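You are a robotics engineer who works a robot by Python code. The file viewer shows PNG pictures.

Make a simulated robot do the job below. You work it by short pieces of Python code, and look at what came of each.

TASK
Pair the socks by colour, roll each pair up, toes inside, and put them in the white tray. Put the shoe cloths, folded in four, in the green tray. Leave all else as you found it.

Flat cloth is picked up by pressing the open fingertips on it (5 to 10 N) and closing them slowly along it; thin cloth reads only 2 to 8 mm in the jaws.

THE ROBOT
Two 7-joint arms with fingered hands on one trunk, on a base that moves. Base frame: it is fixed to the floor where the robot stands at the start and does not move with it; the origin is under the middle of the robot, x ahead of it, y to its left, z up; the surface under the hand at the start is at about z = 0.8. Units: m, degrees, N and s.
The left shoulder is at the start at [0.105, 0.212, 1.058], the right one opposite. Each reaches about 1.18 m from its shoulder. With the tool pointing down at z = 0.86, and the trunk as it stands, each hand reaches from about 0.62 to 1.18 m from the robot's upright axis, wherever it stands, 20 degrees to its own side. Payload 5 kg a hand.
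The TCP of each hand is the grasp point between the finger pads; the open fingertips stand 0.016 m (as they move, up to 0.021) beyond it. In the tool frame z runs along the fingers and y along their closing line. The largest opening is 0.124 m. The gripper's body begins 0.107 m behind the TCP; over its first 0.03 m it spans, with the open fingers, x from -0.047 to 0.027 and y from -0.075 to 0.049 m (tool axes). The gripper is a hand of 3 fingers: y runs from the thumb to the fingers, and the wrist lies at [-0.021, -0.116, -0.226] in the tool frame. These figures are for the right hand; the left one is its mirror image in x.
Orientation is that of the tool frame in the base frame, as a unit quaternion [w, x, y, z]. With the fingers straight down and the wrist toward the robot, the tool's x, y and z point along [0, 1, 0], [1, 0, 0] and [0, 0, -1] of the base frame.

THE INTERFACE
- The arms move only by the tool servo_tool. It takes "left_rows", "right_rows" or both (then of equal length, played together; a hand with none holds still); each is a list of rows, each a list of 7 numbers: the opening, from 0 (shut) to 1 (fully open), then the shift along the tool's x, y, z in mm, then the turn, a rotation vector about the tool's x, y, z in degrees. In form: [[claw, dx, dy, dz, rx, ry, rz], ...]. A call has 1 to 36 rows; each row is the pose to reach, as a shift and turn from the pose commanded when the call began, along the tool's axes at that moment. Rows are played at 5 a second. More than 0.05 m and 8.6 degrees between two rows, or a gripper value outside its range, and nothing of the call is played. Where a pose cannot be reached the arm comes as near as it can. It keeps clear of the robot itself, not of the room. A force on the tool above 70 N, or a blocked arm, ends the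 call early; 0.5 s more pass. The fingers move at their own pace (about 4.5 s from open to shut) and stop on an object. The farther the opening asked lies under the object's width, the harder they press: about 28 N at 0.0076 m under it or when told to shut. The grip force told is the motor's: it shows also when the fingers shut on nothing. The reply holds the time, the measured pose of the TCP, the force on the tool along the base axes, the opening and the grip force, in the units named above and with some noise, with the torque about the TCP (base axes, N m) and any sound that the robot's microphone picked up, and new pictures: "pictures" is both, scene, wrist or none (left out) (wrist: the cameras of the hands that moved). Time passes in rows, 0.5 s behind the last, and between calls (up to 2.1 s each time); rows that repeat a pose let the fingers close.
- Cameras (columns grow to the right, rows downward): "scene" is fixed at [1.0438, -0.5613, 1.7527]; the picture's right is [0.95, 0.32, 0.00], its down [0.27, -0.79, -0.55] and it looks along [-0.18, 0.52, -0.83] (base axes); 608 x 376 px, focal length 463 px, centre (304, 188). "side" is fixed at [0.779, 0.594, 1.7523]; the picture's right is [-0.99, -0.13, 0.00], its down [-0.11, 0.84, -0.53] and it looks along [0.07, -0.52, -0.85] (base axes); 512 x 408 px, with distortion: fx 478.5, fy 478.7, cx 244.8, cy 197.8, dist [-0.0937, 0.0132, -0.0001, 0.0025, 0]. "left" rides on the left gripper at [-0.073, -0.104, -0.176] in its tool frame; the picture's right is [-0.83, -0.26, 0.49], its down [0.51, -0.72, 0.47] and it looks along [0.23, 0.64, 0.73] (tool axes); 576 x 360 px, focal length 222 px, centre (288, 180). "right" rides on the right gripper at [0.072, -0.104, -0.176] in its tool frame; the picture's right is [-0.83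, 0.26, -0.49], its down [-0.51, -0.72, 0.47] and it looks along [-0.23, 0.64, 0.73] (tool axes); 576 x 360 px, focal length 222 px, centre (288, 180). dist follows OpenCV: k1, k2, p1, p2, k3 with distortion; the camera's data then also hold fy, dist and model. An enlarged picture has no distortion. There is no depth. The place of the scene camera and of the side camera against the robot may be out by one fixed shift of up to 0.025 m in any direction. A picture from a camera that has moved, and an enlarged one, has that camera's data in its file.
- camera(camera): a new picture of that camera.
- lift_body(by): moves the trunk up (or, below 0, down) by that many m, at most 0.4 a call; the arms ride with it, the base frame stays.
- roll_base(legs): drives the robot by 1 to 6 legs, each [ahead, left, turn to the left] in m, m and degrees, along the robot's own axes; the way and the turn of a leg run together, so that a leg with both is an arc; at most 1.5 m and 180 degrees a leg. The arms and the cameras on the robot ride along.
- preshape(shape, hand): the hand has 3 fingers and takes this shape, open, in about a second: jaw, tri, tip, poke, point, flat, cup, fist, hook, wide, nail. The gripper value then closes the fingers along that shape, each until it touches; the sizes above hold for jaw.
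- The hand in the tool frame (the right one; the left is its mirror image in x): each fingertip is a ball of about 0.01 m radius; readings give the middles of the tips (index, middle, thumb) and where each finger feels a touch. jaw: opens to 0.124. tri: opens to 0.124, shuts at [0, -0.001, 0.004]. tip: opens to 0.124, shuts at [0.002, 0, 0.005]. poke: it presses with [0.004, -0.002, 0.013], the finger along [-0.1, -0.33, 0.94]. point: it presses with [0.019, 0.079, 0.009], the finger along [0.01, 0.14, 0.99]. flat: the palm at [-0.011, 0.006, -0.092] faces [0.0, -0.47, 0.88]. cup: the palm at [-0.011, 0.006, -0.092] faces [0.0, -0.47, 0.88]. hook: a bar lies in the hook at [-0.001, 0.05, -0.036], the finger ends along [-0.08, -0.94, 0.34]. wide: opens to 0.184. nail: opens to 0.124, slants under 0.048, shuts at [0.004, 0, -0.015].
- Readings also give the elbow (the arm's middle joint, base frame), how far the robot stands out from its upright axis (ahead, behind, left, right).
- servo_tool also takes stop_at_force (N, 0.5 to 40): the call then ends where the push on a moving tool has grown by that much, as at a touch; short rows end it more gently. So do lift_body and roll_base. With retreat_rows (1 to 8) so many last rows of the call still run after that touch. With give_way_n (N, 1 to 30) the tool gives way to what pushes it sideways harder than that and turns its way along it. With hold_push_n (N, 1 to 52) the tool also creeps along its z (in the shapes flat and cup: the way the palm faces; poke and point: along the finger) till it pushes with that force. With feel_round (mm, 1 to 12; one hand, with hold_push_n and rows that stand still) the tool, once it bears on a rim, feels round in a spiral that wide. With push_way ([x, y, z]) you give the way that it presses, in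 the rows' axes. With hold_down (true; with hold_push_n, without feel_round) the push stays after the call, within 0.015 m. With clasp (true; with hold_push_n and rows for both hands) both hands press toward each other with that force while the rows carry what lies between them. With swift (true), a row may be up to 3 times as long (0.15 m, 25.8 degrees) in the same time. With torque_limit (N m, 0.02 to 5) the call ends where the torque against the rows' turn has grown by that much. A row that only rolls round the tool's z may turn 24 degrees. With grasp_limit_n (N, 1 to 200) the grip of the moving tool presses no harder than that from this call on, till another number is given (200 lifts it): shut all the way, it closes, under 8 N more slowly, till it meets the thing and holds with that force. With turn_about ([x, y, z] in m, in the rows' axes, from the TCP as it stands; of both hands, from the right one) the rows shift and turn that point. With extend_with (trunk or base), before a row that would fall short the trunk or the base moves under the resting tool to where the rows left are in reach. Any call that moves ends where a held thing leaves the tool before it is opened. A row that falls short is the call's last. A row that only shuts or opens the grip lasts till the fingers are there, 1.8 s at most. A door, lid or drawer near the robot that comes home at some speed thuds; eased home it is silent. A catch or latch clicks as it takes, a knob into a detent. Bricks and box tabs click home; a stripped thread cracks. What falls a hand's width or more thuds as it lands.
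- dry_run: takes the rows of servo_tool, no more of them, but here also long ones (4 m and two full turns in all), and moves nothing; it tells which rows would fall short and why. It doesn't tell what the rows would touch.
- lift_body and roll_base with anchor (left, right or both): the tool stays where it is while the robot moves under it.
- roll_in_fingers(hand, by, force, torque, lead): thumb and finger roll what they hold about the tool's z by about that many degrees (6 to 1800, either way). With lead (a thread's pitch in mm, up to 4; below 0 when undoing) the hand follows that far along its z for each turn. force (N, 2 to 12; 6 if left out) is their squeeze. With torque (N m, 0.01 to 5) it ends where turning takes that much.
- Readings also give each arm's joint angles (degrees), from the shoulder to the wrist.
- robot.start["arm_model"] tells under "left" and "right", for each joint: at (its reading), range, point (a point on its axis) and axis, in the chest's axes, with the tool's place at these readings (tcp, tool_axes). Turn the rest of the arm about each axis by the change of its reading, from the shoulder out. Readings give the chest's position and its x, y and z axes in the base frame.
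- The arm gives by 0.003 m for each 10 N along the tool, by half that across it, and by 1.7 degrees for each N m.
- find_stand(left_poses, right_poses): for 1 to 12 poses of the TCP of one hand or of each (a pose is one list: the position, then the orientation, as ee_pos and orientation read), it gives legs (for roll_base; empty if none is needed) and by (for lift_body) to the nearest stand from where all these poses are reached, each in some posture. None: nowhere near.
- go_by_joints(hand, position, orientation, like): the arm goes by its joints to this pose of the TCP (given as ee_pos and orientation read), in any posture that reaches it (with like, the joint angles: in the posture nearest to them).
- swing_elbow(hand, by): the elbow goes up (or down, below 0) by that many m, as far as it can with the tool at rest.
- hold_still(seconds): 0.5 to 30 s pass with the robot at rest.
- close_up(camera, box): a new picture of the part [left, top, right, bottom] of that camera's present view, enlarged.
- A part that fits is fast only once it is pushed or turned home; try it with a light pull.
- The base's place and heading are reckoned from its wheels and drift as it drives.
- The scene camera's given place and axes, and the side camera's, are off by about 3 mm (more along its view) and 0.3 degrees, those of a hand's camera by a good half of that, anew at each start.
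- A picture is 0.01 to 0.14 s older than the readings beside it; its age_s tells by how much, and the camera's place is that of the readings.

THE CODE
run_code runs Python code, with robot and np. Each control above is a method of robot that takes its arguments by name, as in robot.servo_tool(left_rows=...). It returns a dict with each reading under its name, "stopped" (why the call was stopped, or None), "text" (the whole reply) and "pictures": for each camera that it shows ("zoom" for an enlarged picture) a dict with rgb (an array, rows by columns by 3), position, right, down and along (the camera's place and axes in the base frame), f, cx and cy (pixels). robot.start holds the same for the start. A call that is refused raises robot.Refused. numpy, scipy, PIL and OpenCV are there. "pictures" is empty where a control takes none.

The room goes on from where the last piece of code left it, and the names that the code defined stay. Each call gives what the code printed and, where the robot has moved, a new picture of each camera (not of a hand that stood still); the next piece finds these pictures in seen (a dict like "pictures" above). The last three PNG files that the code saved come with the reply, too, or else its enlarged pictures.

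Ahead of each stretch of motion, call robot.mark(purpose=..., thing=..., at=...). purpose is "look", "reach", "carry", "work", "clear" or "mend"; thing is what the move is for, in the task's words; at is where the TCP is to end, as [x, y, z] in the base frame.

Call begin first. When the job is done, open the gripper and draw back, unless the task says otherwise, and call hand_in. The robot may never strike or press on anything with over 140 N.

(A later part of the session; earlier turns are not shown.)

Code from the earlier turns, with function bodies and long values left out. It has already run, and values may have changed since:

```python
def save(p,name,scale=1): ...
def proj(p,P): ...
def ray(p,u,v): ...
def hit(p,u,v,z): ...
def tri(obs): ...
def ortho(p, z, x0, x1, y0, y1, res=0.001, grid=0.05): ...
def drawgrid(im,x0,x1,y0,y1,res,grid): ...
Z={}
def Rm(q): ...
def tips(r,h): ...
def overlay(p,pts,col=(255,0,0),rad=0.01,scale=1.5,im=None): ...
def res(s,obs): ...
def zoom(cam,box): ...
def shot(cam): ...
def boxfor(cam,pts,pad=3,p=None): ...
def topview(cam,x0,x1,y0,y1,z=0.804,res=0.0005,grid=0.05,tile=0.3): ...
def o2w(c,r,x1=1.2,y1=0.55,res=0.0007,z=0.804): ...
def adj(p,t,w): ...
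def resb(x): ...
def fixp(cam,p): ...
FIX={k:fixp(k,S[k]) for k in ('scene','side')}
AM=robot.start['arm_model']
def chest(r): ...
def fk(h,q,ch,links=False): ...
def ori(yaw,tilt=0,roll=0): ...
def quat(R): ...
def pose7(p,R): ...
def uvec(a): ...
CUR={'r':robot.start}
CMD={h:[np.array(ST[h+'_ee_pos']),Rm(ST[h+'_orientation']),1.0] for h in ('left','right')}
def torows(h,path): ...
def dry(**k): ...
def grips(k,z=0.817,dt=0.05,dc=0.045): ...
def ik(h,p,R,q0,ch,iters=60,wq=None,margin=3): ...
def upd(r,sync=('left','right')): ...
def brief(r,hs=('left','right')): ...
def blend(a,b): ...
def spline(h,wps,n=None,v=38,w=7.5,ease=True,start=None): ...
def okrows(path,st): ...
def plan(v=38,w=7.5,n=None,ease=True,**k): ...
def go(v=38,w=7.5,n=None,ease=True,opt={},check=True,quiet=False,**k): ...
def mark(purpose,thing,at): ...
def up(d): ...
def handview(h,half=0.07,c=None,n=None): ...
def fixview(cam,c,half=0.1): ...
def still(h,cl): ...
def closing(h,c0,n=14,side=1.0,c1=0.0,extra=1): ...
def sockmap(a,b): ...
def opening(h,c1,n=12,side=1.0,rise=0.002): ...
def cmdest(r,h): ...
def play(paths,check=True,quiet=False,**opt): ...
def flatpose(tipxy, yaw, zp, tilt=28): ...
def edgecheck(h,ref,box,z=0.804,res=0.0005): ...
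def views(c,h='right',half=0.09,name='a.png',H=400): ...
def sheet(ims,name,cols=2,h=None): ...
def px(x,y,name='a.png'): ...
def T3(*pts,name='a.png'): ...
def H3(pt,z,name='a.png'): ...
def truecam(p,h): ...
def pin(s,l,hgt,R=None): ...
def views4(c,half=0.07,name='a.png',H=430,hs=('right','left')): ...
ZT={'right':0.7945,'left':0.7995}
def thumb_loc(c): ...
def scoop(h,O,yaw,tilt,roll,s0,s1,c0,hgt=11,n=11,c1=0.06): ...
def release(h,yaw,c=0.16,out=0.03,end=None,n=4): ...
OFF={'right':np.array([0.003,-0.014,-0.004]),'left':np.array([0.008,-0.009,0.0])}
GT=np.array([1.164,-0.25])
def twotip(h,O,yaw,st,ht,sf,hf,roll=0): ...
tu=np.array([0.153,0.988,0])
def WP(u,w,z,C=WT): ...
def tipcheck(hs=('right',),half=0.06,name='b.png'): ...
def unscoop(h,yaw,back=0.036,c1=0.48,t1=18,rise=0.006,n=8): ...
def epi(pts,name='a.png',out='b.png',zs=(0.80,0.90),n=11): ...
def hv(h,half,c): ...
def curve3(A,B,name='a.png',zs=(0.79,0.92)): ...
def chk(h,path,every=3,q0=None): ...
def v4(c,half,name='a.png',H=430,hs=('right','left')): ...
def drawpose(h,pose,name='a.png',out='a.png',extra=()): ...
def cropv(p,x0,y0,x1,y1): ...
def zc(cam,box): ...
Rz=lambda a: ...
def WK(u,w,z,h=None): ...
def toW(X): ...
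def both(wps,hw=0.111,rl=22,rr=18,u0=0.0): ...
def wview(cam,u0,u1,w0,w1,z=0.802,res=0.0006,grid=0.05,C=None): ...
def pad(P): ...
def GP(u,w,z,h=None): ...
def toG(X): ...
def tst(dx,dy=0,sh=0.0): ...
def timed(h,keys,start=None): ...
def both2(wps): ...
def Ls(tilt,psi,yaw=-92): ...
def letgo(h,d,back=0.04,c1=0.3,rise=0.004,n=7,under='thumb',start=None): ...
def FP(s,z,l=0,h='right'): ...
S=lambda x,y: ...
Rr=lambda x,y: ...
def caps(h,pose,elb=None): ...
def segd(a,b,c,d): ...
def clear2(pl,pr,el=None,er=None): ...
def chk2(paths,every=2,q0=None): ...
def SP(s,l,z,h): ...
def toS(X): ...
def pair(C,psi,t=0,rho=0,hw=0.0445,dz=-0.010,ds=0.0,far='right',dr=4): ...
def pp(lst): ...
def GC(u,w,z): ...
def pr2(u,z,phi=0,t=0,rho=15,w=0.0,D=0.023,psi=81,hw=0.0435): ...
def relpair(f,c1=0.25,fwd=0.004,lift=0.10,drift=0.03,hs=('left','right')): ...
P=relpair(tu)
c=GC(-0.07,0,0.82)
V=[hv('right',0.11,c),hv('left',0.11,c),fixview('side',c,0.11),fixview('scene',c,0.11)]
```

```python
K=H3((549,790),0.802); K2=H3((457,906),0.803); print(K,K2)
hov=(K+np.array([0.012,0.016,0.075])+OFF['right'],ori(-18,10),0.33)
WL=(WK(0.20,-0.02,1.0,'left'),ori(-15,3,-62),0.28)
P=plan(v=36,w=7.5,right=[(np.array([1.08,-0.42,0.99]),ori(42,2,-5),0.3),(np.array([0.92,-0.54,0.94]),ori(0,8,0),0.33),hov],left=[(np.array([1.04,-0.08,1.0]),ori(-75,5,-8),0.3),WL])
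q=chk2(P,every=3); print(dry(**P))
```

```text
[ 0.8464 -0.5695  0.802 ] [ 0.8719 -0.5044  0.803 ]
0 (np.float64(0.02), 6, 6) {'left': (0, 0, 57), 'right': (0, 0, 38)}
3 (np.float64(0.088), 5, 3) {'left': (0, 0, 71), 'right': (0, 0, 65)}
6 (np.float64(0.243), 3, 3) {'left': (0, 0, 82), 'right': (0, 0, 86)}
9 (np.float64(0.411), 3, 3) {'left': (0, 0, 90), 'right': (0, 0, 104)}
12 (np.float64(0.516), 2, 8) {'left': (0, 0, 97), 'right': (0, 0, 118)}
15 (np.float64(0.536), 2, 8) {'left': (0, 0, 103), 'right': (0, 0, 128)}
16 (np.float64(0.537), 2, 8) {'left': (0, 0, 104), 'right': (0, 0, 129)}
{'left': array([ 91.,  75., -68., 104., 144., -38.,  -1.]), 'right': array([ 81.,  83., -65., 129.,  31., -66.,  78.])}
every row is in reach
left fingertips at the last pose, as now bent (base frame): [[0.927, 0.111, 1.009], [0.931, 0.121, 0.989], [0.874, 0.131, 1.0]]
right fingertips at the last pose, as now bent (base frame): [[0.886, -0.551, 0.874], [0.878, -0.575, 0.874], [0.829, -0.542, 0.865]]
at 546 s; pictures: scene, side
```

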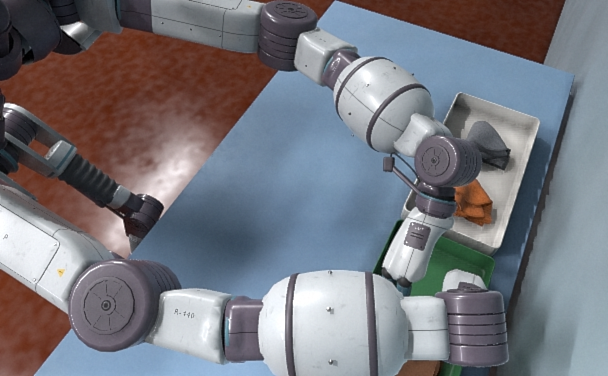

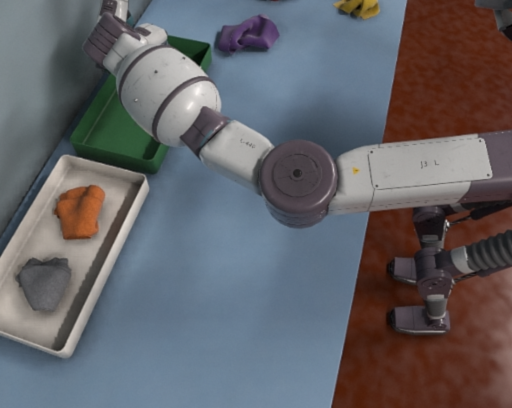

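```python
mark('reach','purple shoe cloth',hov[0])
r=play(P,check=False)
c=K+np.array([0.025,0.01,0.01])
V=[hv('right',0.06,c),fixview('side',c,0.06)]
sheet(V,'a.png',h=520)
save(np.hstack([wview(cm,-0.21,0.1,-0.12,0.12,z=0.812,res=0.0005,C=GT) for cm in ('scene','side')]),'b.png')
```

```text
t 550.0 stopped: None
  right [0.8553, -0.5503, 0.8738] w 0.0391 gf 0.0 F [0.1, -0.7, -0.4] q [80.8, 83.1, -64.2, 129.4, 31.6, -65.7, 77.5] elb [0.3759, -0.8138, 1.144]
  left [0.9022, 0.1262, 1.003] w 0.0347 gf 0.0 F [-0.1, -1.4, -0.4] q [90.3, 75.3, -67.1, 104.4, 144.4, -38.0, -1.3] elb [0.4361, 0.535, 1.1241]
   left joints allow a turn about the tool's z of: [130.0, -180.0] | right joints allow a turn about the tool's z of: [100.0, -240.0]
at 550 s; pictures: scene, right, left, side, a.png, b.png
```

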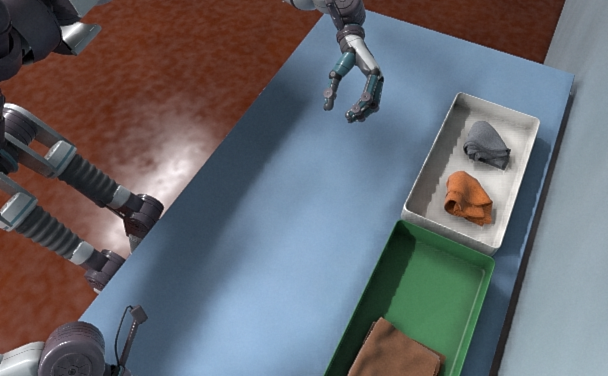

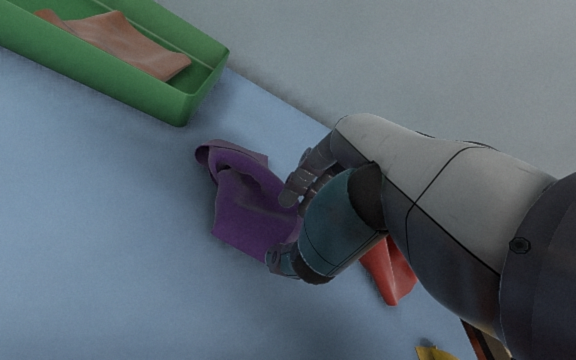

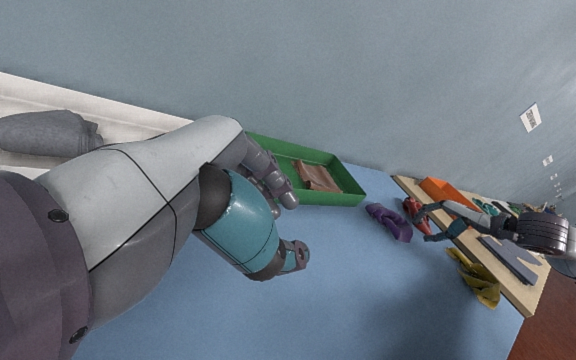

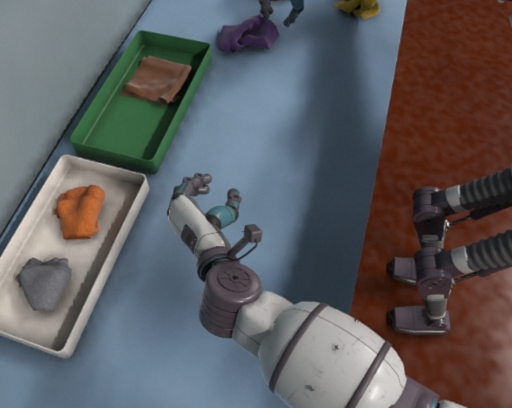

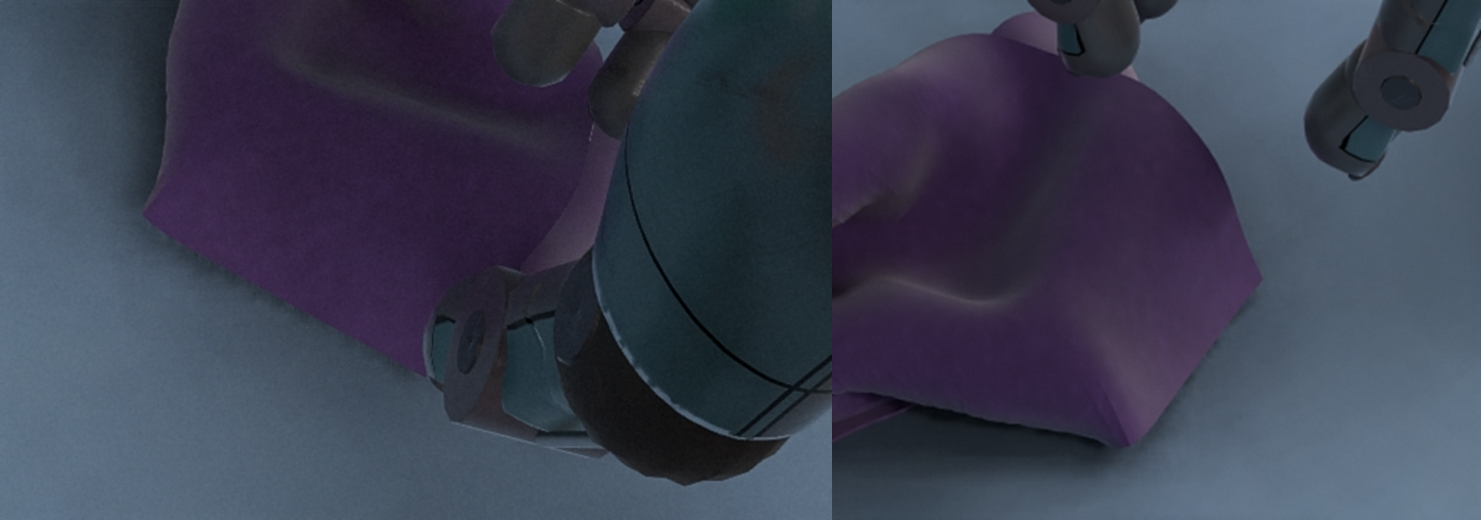

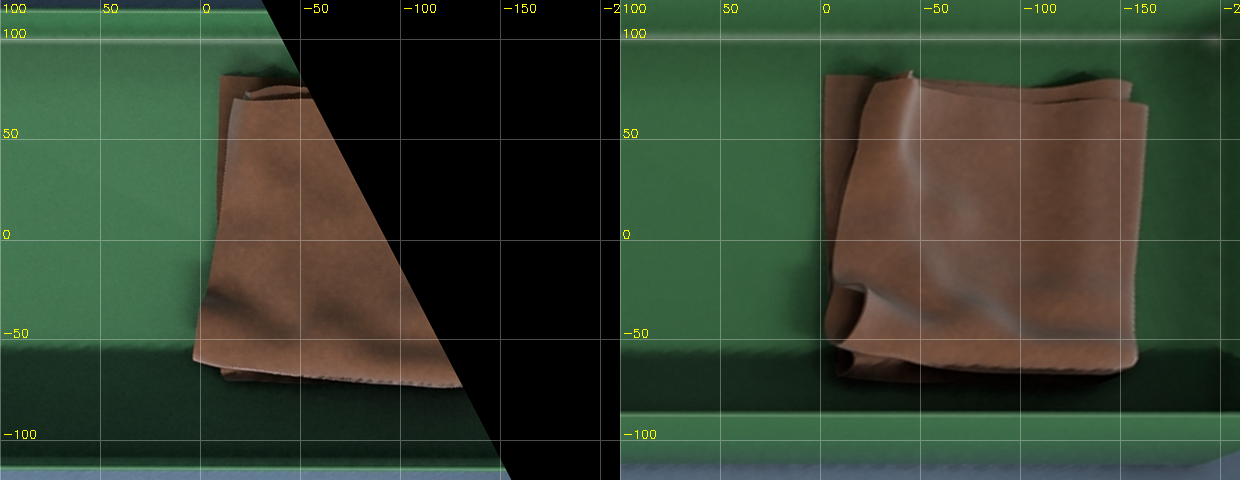

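```python
print(T3((143,213),(1130,445)))
curve3([(522,266),(550,222),(578,178),(590,140)],[(1261,280),(1235,215),(1215,165),(1170,105),(1120,75),(1040,45)],zs=(0.79,0.86))
for pt in [(143,213),(300,305),(425,376)]: print(H3(pt,0.7995),H3(pt,0.803))
print(H3((1261,280),0.801))
tipcheck(('right',),0.05)
```

```text
(array([ 0.8714, -0.4965,  0.8106]), array([0.0003, 0.0003]))
(522, 266) [([0.863, -0.574, 0.834], 1.3)]
(550, 222) [([0.87, -0.577, 0.842], 0.6)]
(578, 178) [([0.882, -0.585, 0.843], 0.7)]
(590, 140) [([0.894, -0.59, 0.843], 1.3), ([0.893, -0.589, 0.844], 1.0)]
[ 0.8778 -0.4994  0.7995] [ 0.8759 -0.4985  0.803 ]
[ 0.8625 -0.5365  0.7995] [ 0.8609 -0.5351  0.803 ]
[ 0.8503 -0.5677  0.7995] [ 0.8488 -0.5658  0.803 ]
[ 0.8466 -0.5705  0.801 ]
at 550 s; pictures: b.png
```

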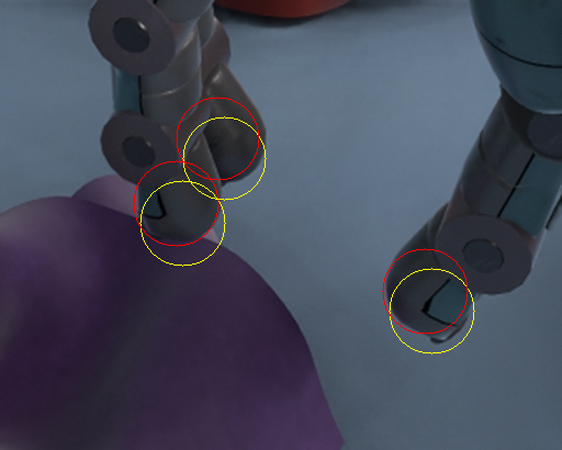

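```python
O=np.array([0.852,-0.556]); yw=-20
a=twotip('right',O,yw,-15,22,38,52); b=twotip('right',O,yw,-13,11,39,28)
print(a[2],b[2])
mark('reach','purple shoe cloth',b[0])
go(v=14,right=[a,b],quiet=True)
c=np.r_[O,0.815]+uvec(yw)*0.015
V=[hv('right',0.06,c),fixview('side',c,0.06)]
sheet(V,'a.png',h=520); brief(CUR['r'],('right',))
```

```text
0.3217867735027456 0.2718412698899978
t 551.9 stopped: None
  right [0.8617, -0.5573, 0.8204] w 0.0332 gf 0.2 F [1.3, -0.9, 4.9] q [76.3, 81.4, -70.6, 128.3, 11.3, -64.0, 90.9] elb [0.3799, -0.811, 1.126]
   right_touch: [-, -, [0.005, -0.0278, 0.0157]] | right joints allow a turn about the tool's z of: [90.0, -50.0]
at 552 s; pictures: scene, right, side, a.png
```

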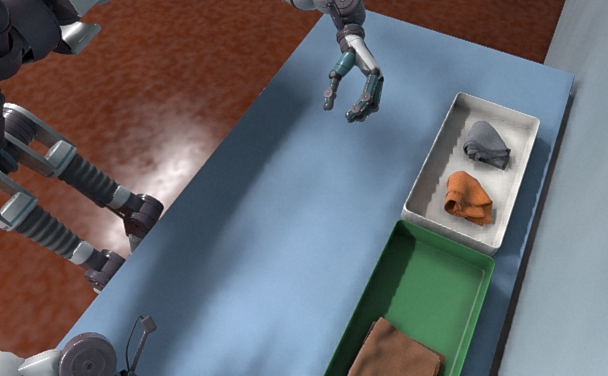

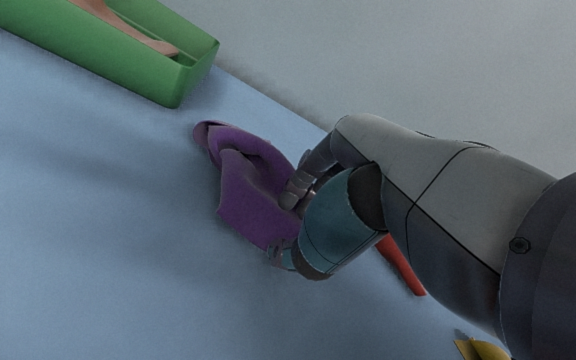

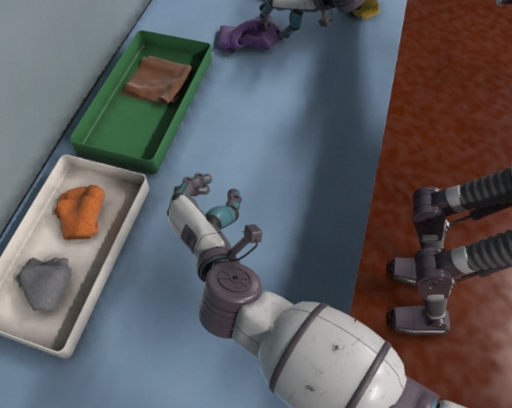

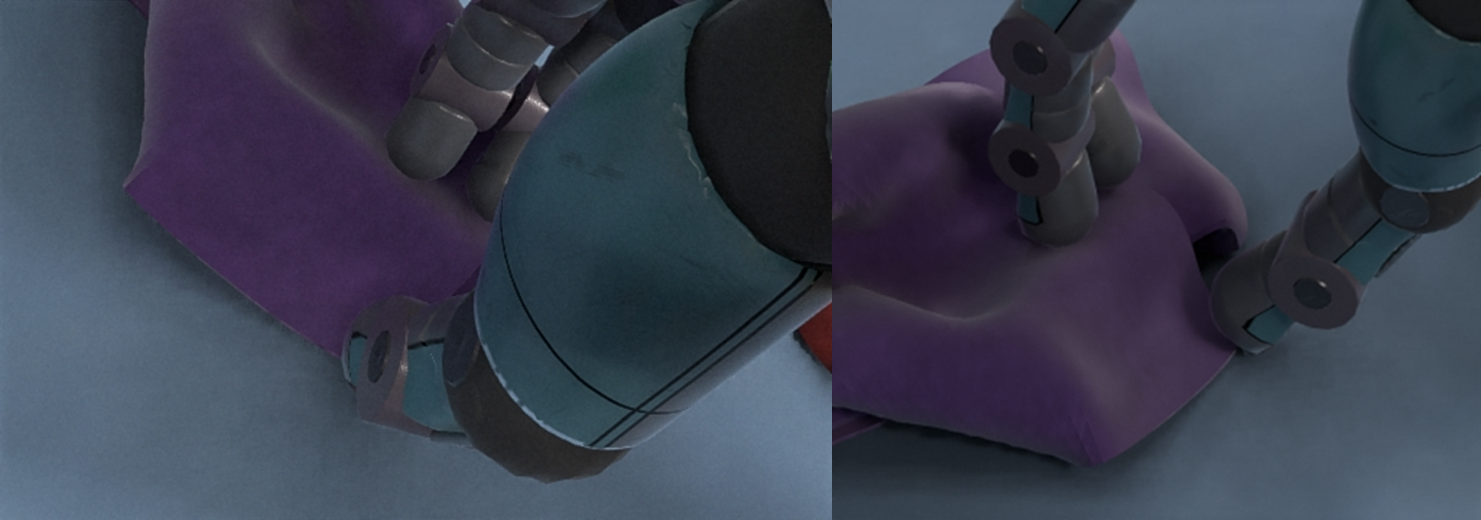

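```python
r=CUR['r']; tp=tips(r,'right'); print(tp[:,2]-ZT['right'], [(t-OFF['right'])[:2]@uvec(yw)[:2]-O@uvec(yw)[:2] for t in tp])
ks=[(-20,12,33,27),(-29,12,25,24),(-36,12,19,19),(-39,12,17,14),(-39,12,17,12.3)]
mark('work','purple shoe cloth',twotip('right',O,yw,*ks[-1])[0])
r=play({'right':[twotip('right',O,yw,*k) for k in ks]},check=False,hold_push_n=5)
c=np.r_[O,0.81]+uvec(yw)*-0.005
V=[hv('right',0.06,c),fixview('side',c,0.06)]
sheet(V,'a.png',h=520)
```

```text
[0.02926183 0.02992711 0.0147212 ] [np.float64(0.039681344465701596), np.float64(0.03986009402178503), np.float64(-0.011335942244328212)]
t 553.4 stopped: None
  right [0.8402, -0.549, 0.8156] w 0.0366 gf 0.1 F [0.6, -1.4, 6.4] q [80.7, 80.6, -67.8, 125.2, 37.8, -66.2, 76.0] elb [0.39, -0.809, 1.1302]
   right joints allow a turn about the tool's z of: [100.0, -230.0]
at 554 s; pictures: scene, right, side, a.png
```

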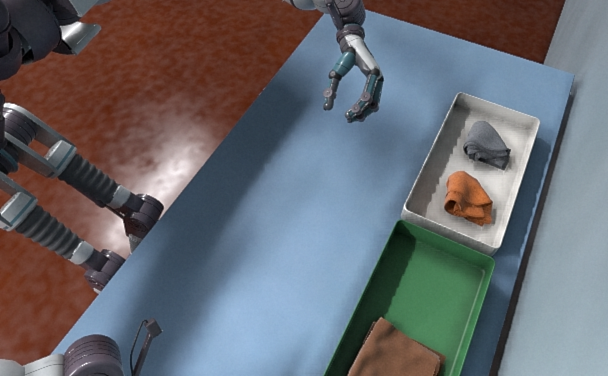

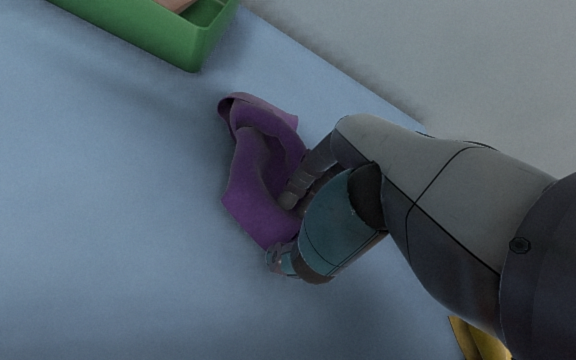

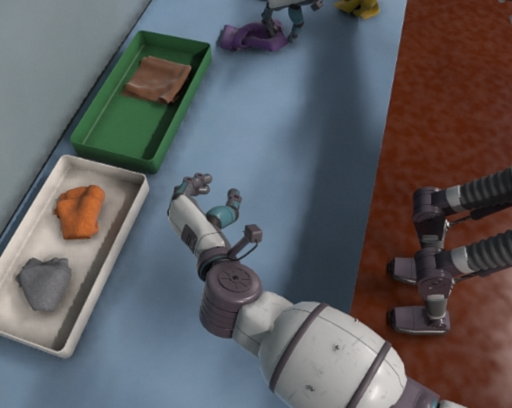

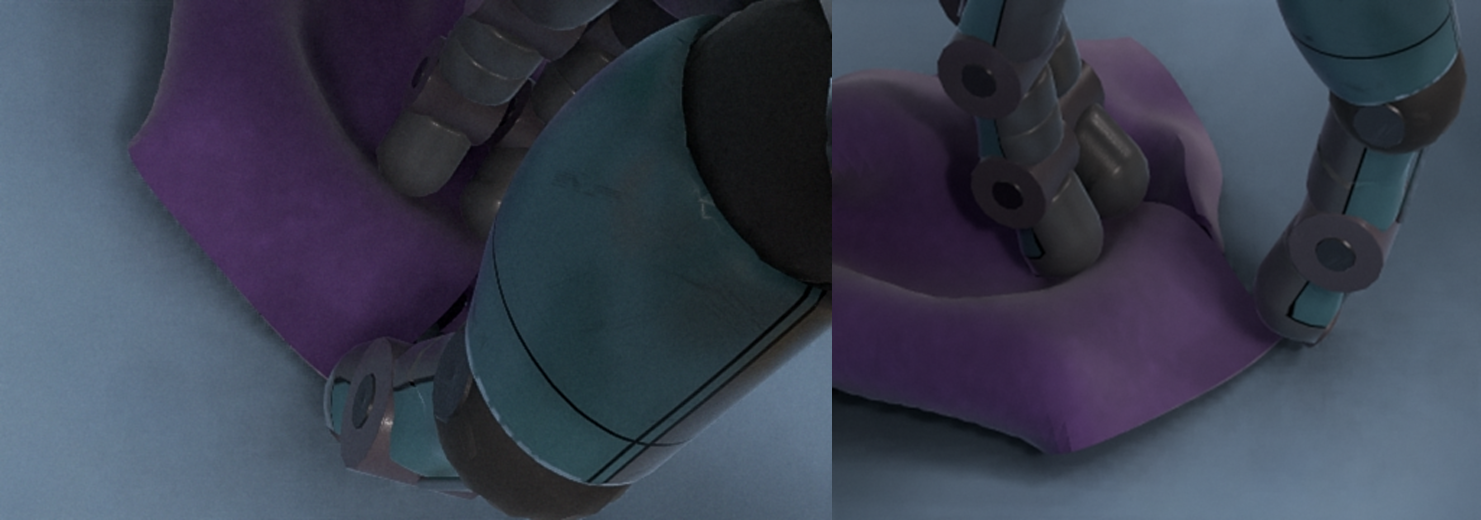

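```python
p,R,c0=CMD['right']; R2=ori(yw,4)
rows=closing('right',c0,10,0.8,extra=2); rows=[(a,R2,c) for a,_,c in rows]
mark('reach','purple shoe cloth',rows[-1][0])
r=play({'right':rows},check=False,hold_push_n=5); print(r['right_fingertips'])
c=CMD['right'][0]-OFF['right']
V=[hv('right',0.06,c),fixview('side',c,0.06)]
sheet(V,'a.png',h=520)
```

```text
t 556.1 stopped: None
  right [0.8499, -0.5523, 0.814] w 0.0081 gf 28.3 F [-1.0, 0.2, 5.1] q [79.6, 80.4, -67.8, 125.1, 33.3, -65.0, 78.0] elb [0.39, -0.8091, 1.1271]
   left_mean force: [-0.09, -1.22, -0.53] | right_mean force: [-1.15, -0.28, 5.96] | right joints allow a turn about the tool's z of: [100.0, -230.0]
[[0.0085, 0.0118, 0.0039], [-0.0155, 0.0115, 0.0026], [0.0007, -0.0068, 0.0012]]
at 556 s; pictures: scene, right, side, a.png
```

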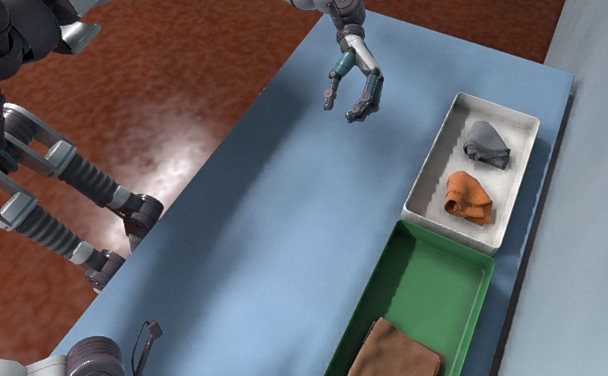

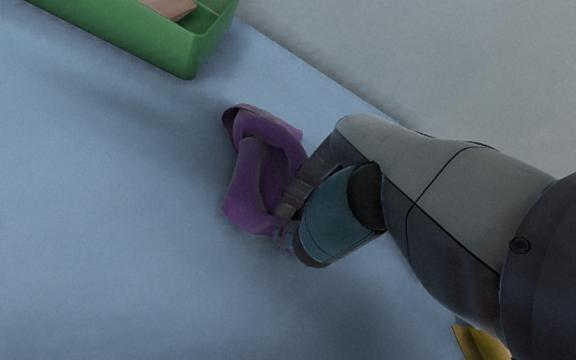

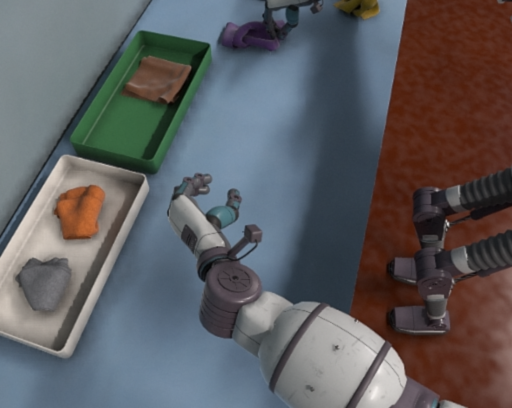

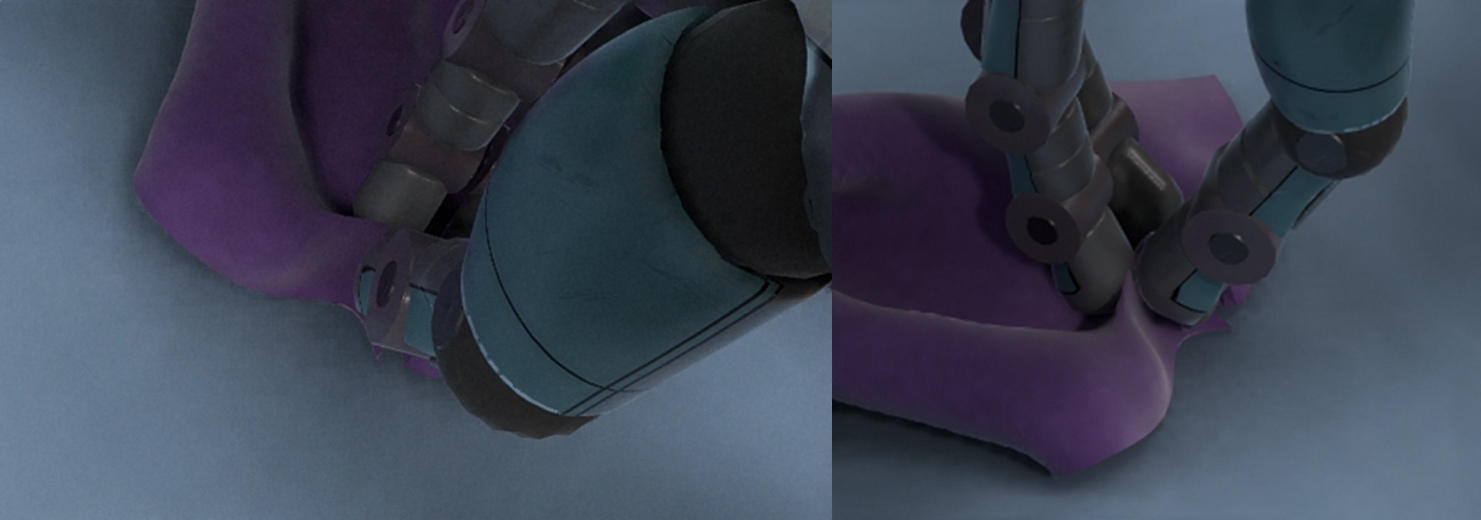

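```python
HG=WK(-0.07,-0.02,1.225,'right')
P=plan(v=36,right=[(np.array([0.855,-0.53,0.95]),ori(-18,6,0),0),(np.array([0.86,-0.40,1.16]),ori(-14,8,0),0),(HG,ori(-9,10,0),0)])
q=chk2(P,every=4)
mark('carry','purple shoe cloth',HG)
r=play(P)
def look4(c,half=0.2,H=520,name='a.png',hs=('right','left')):
    V=[]
    for cam in ('side','scene')+tuple(hs):
        try: V.append(fixview(cam,c,half*0.8) if cam in FIX else hv(cam,half,c))
        except Exception as e: print('no view',cam)
    sheet(V,name,h=H); return V
V=look4(HG-up(0.22),0.22,H=500)
```

```text
0 (np.float64(0.536), 2, 8) {'left': (0, 0, 104), 'right': (0, 0, 125)}
4 (np.float64(0.528), 2, 8) {'left': (0, 0, 104), 'right': (0, 0, 130)}
8 (np.float64(0.521), 2, 8) {'left': (0, 0, 104), 'right': (0, 0, 131)}
12 (np.float64(0.471), 2, 2) {'left': (0, 0, 104), 'right': (0, 0, 129)}
16 (np.float64(0.362), 2, 2) {'left': (0, 0, 104), 'right': (0, 0, 125)}
19 (np.float64(0.307), 2, 2) {'left': (0, 0, 104), 'right': (0, 0, 121)}
{'left': array([ 90.,  75., -67., 105., 144., -38.,  -1.]), 'right': array([ 131.,   32.,  -69.,  122.,   62., -112.,   86.])}
t 560.6 stopped: None
  right [0.863, -0.1515, 1.2215] w 0.0022 gf 27.7 F [0.1, -0.4, -0.2] q [142.2, 34.2, -81.0, 121.5, 68.9, -102.8, 90.8] elb [0.6811, -0.583, 1.347]
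   right joints allow a turn about the tool's z of: [90.0, -250.0]
at 562 s; pictures: scene, right, side, a.png
```

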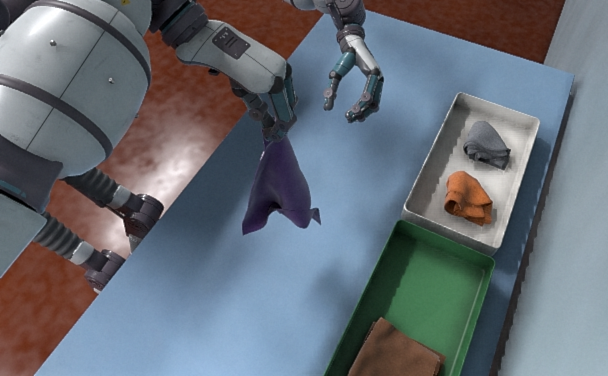

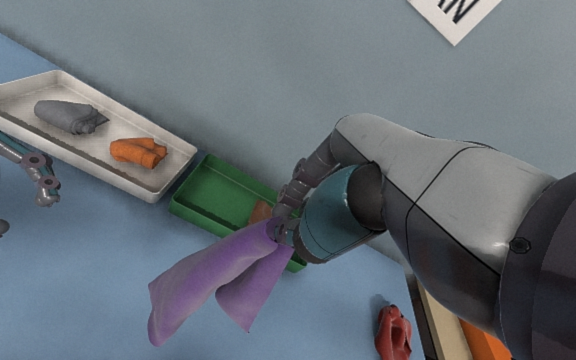

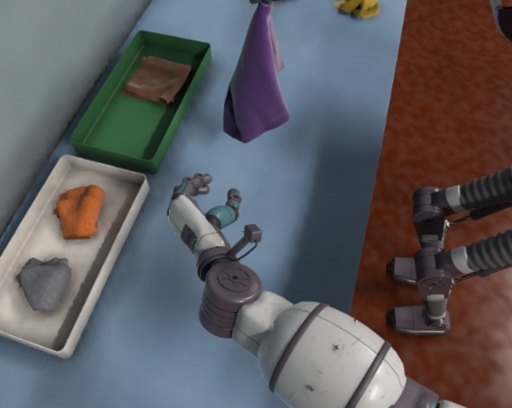

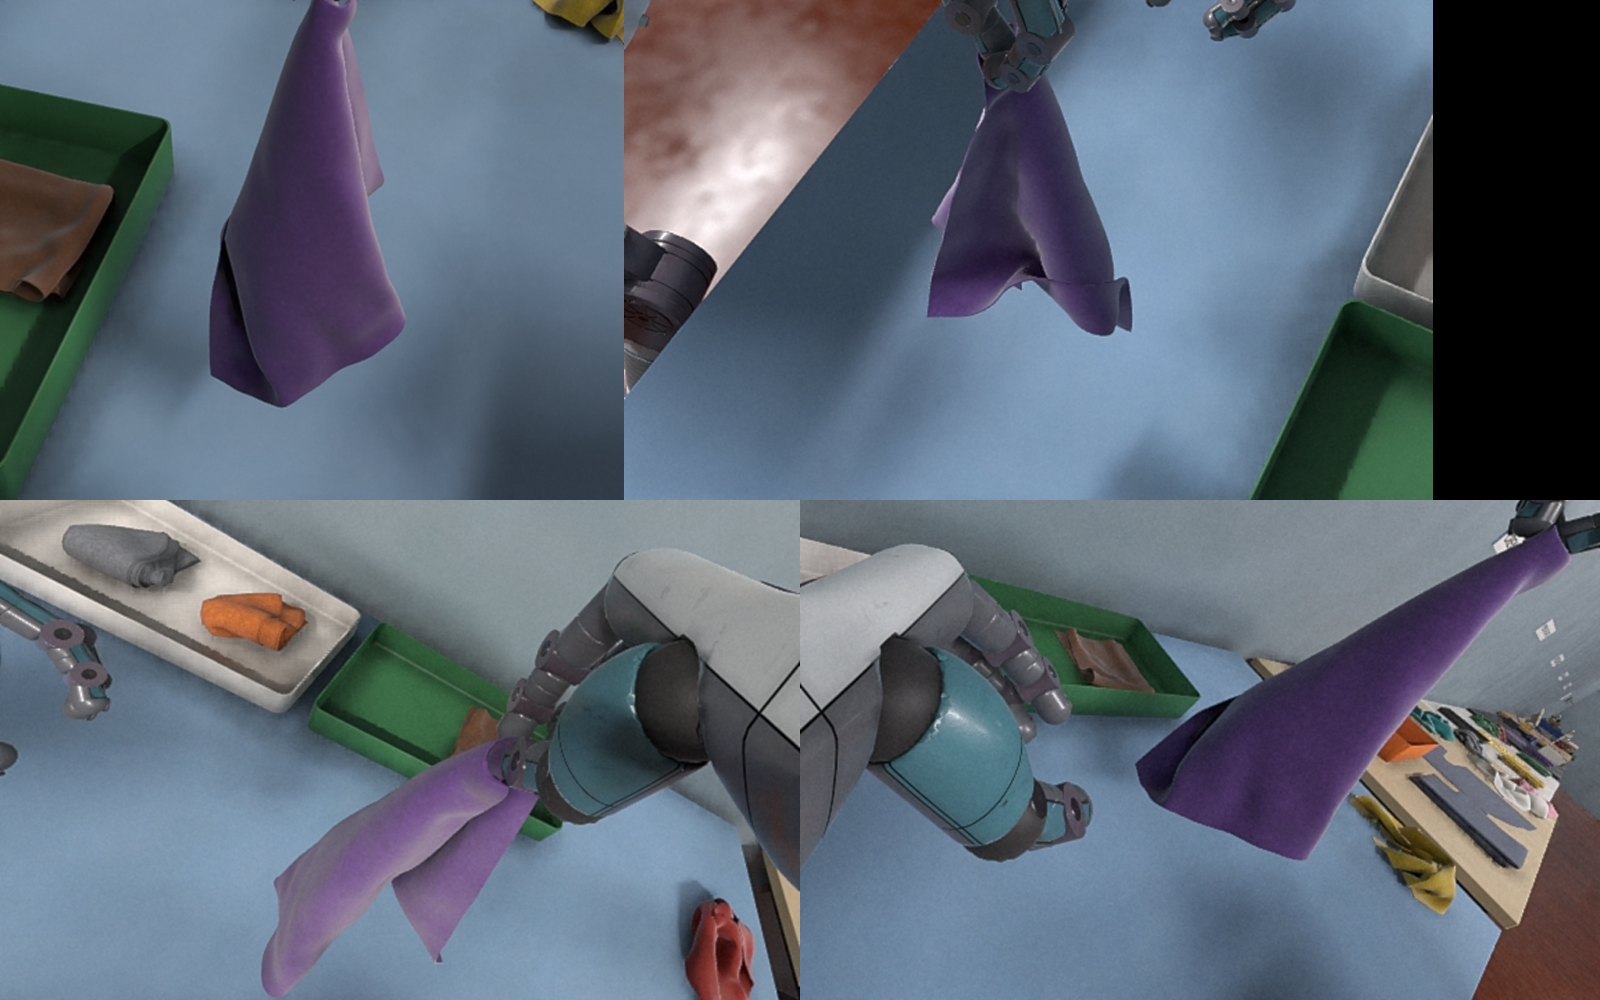

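```python
c=np.array([0.87,-0.15,0.96])
V=[fixview('side',c,0.12),fixview('scene',c,0.11),hv('right',0.13,c),hv('left',0.15,c)]
sheet(V,'a.png',h=500)
c2=np.array([0.865,-0.155,1.19])
sheet([fixview('scene',c2,0.05),hv('right',0.05,c2),hv('left',0.06,c2)],'b.png',h=480)
```

```text
at 566 s; pictures: a.png, b.png
```

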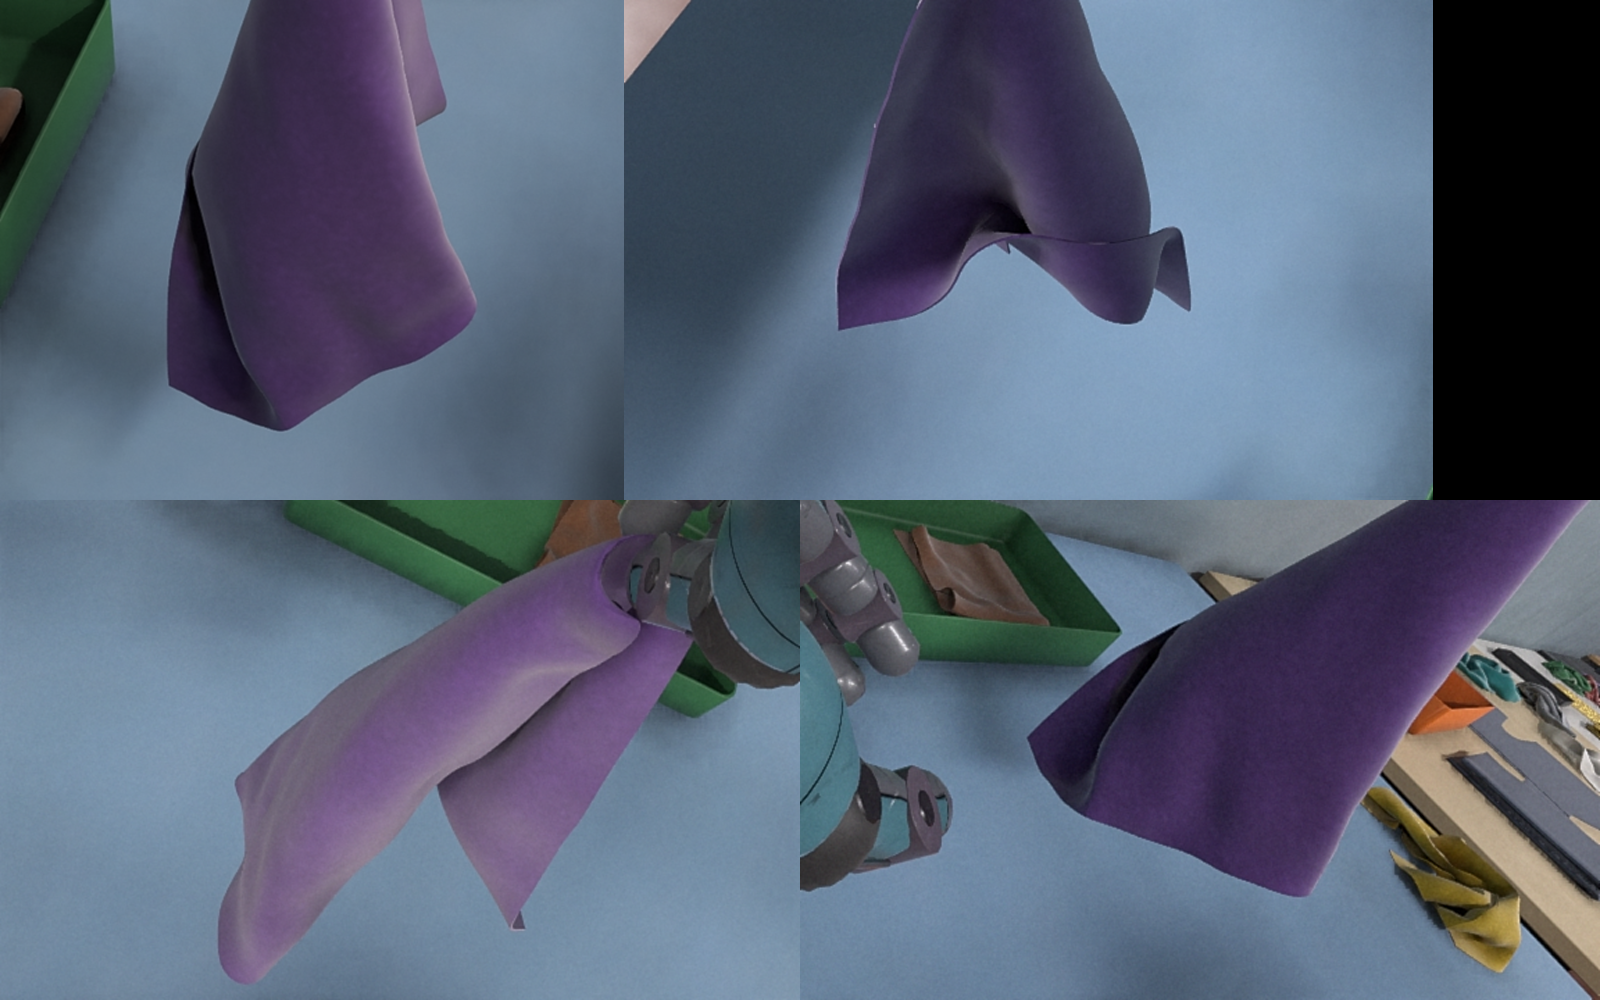

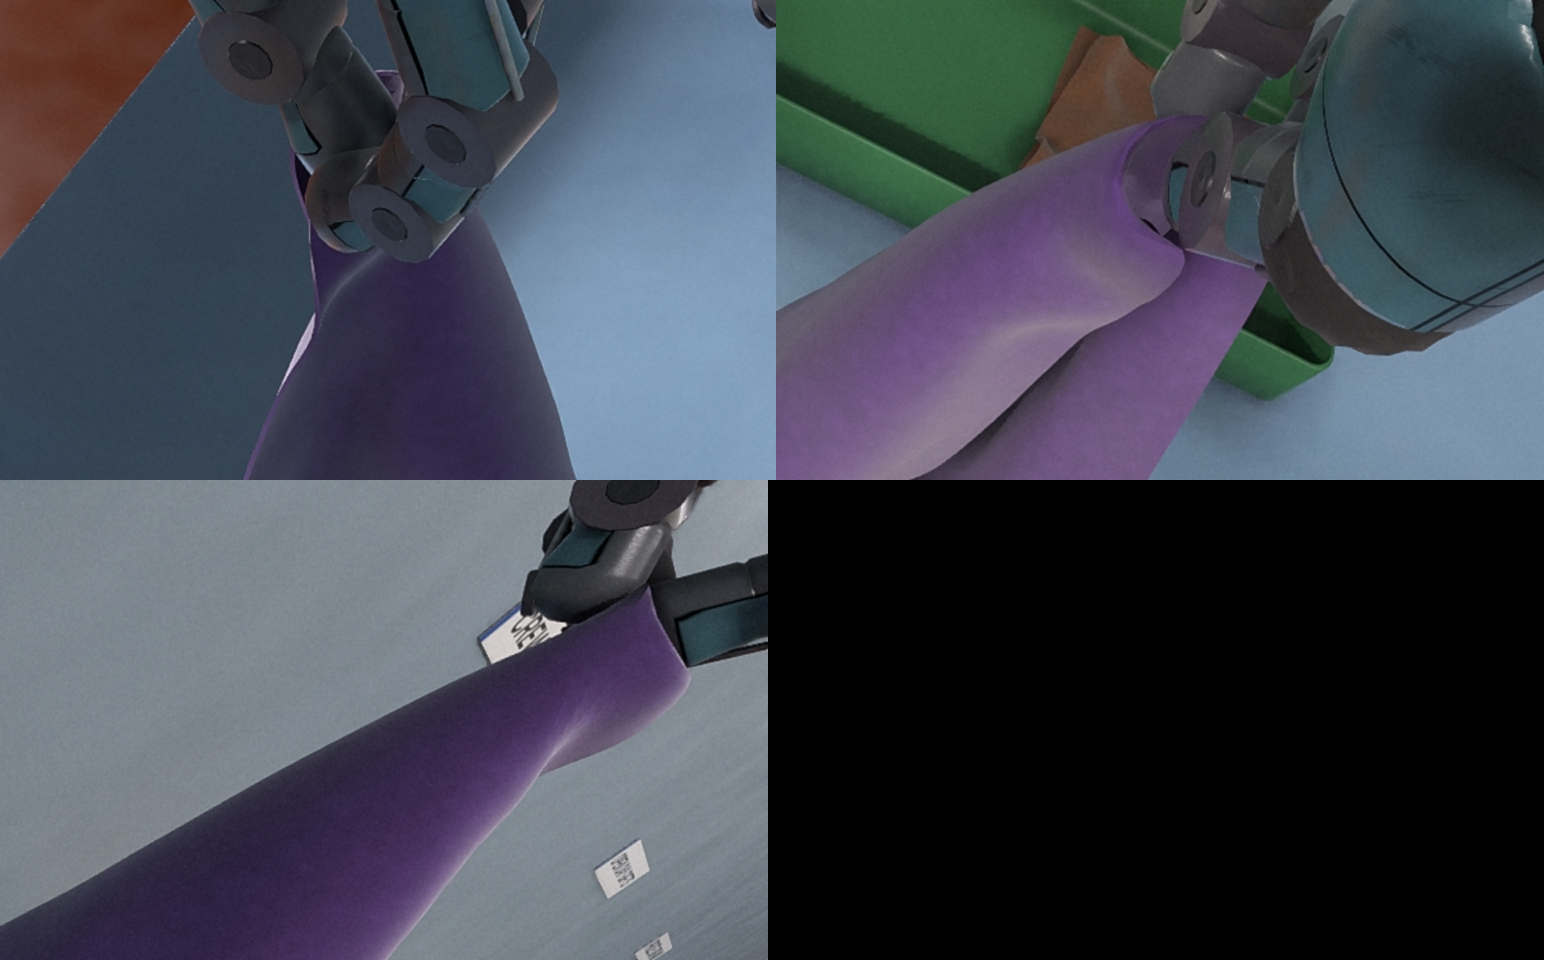

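```python
print('F1',T3((839,329),(524,929))); print('F1s',T3((839,329),(445,108)))
print('F2',T3((1190,310),(169,384),(1029,738)))
print('bot',T3((283,430),(1088,818)), T3((283,430),(1130,323)))
print('fold',T3((473,315),(1305,895),(240,982)))
print('cuff top',T3((195,150),(1180,228)))
epi([(1009,253),(839,329),(1190,310)],zs=(0.85,1.05),n=21)
```

```text
F1 (array([ 0.8149, -0.2223,  0.9812]), array([0.0014, 0.0014]))
F1s (array([ 0.8147, -0.2268,  0.9891]), array([0.0015, 0.0015]))
F2 (array([ 0.9371, -0.1171,  0.8878]), array([0.0006, 0.0007, 0.0001]))
bot (array([ 0.8716, -0.0709,  0.9188]), array([0.0013, 0.0013])) (array([ 0.8925, -0.118 ,  0.8547]), array([0.0139, 0.0139]))
fold (array([ 0.7867, -0.1077,  0.971 ]), array([0.0023, 0.0013, 0.0018]))
cuff top (array([ 0.9331, -0.1523,  1.0164]), array([0.0066, 0.0066]))
at 566 s; pictures: b.png
```

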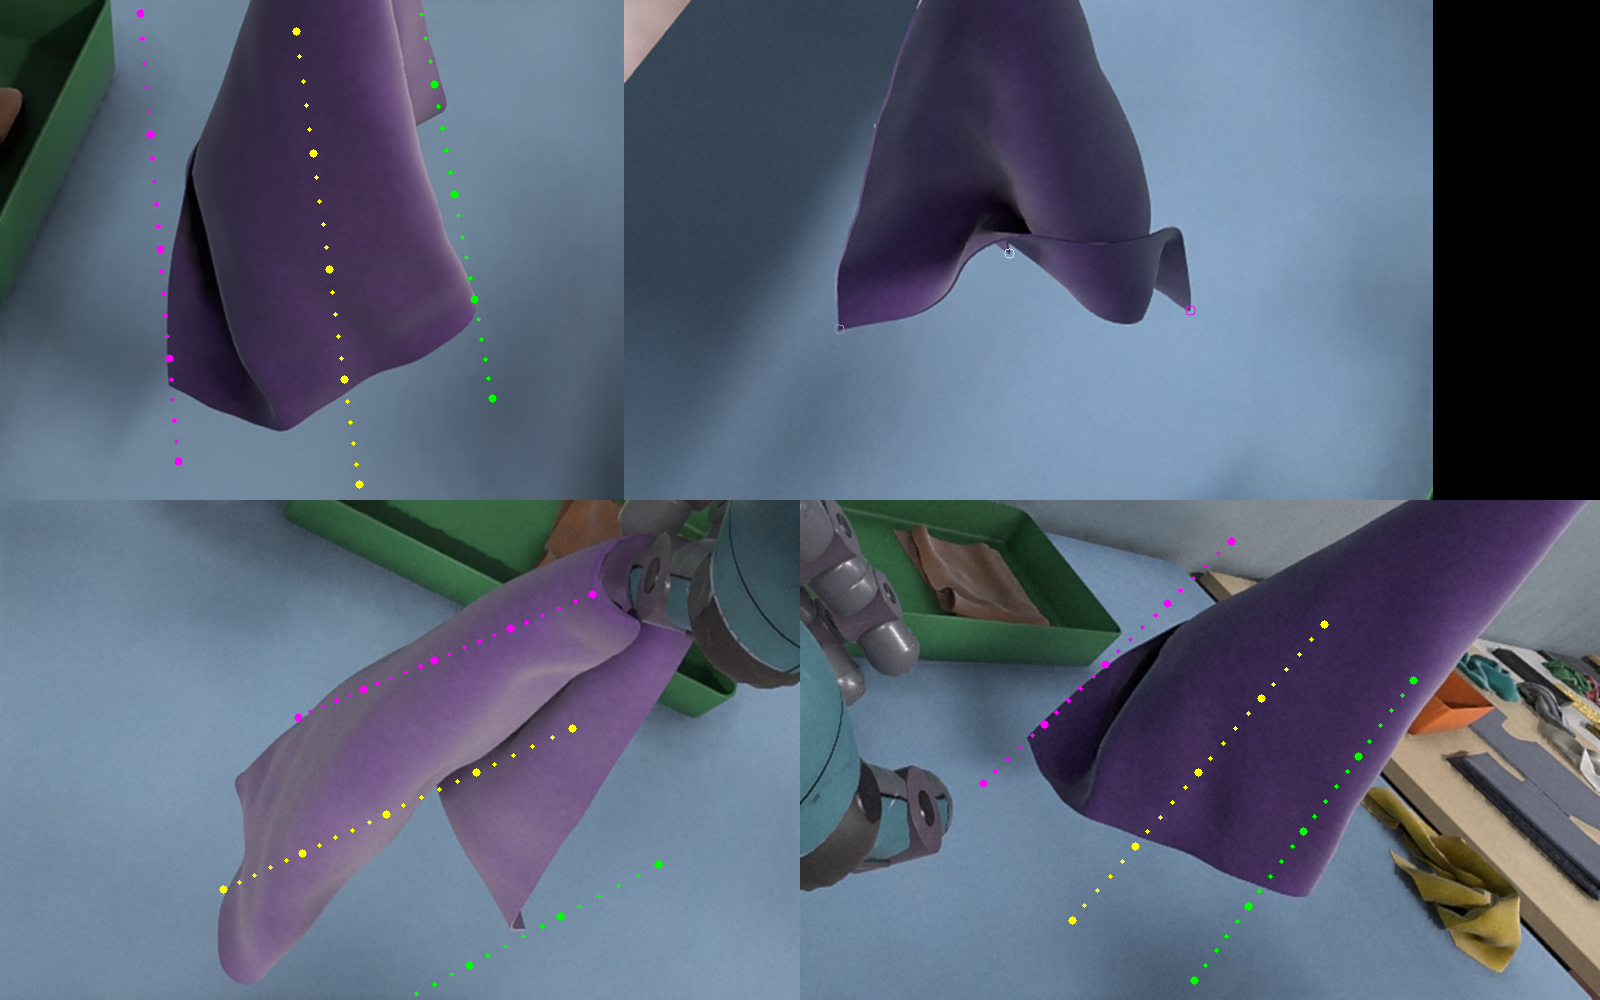

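```python
print(np.array(AM['right']['range']).T)
for yw_,tl,rl in [(0,10,-70),(15,10,-75),(15,25,-75),(30,15,-75),(0,25,-60)]:
    tgt=(np.array([0.92,-0.17,1.22]),ori(yw_,tl,rl),0)
    P=plan(right=[tgt]); print(yw_,tl,rl,len(P['right']),tgt[1][:,0].round(2)); q=chk2(P,every=20); print(dry(**P).split('\n')[0])
```

```text
[[ -66.  -23. -147.    2. -164. -115. -172.]
 [ 170.  147.  147.  144.  164.  115.  172.]]
0 10 -70 12 [ 0.16  0.34 -0.93]
0 (np.float64(0.308), 2, 2) {'left': (0, 0, 104), 'right': (0, 0, 121)}
11 (np.float64(0.19), 8, 9) {'left': (0, 0, 104), 'right': (0, 0, 102)}
{'left': array([ 91.,  75., -67., 105., 144., -38.,  -1.]), 'right': array([ 165.,    2., -124.,  103.,   71., -112.,   60.])}
every row is in reach
15 10 -75 12 [ 0.1   0.29 -0.95]
0 (np.float64(0.308), 2, 2) {'left': (0, 0, 104), 'right': (0, 0, 121)}
11 (np.float64(0.214), 0, 8) {'left': (0, 0, 104), 'right': (0, 0, 112)}
{'left': array([ 91.,  75., -67., 105., 144., -38.,  -1.]), 'right': array([ 161.,    8., -119.,  113.,   56., -112.,   54.])}
every row is in reach
15 25 -75 12 [ 0.33  0.36 -0.88]
0 (np.float64(0.308), 2, 2) {'left': (0, 0, 104), 'right': (0, 0, 121)}
11 (np.float64(0.189), 0, 8) {'left': (0, 0, 104), 'right': (0, 0, 114)}
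{'left': array([ 91.,  75., -67., 105., 144., -38.,  -1.]), 'right': array([ 166.,    3., -127.,  115.,   55., -112.,   72.])}
every row is in reach
30 15 -75 13 [ 0.09  0.35 -0.93]
0 (np.float64(0.308), 2, 2) {'left': (0, 0, 104), 'right': (0, 0, 121)}
12 (np.float64(0.246), 0, 8) {'left': (0, 0, 104), 'right': (0, 0, 123)}
{'left': array([ 91.,  75., -67., 105., 144., -38.,  -1.]), 'right': array([ 156.,   17., -114.,  123.,   38., -109.,   50.])}
every row is in reach
0 25 -60 10 [ 0.37  0.5  -0.78]
0 (np.float64(0.308), 2, 2) {'left': (0, 0, 104), 'right': (0, 0, 121)}
9 (np.float64(0.196), 1, 8) {'left': (0, 0, 104), 'right': (0, 0, 108)}
{'left': array([ 91.,  75., -67., 105., 144., -38.,  -1.]), 'right': array([ 166.,    5., -123.,  109.,   66., -112.,   78.])}
every row is in reach
at 566 s; pictures: scene, side
```

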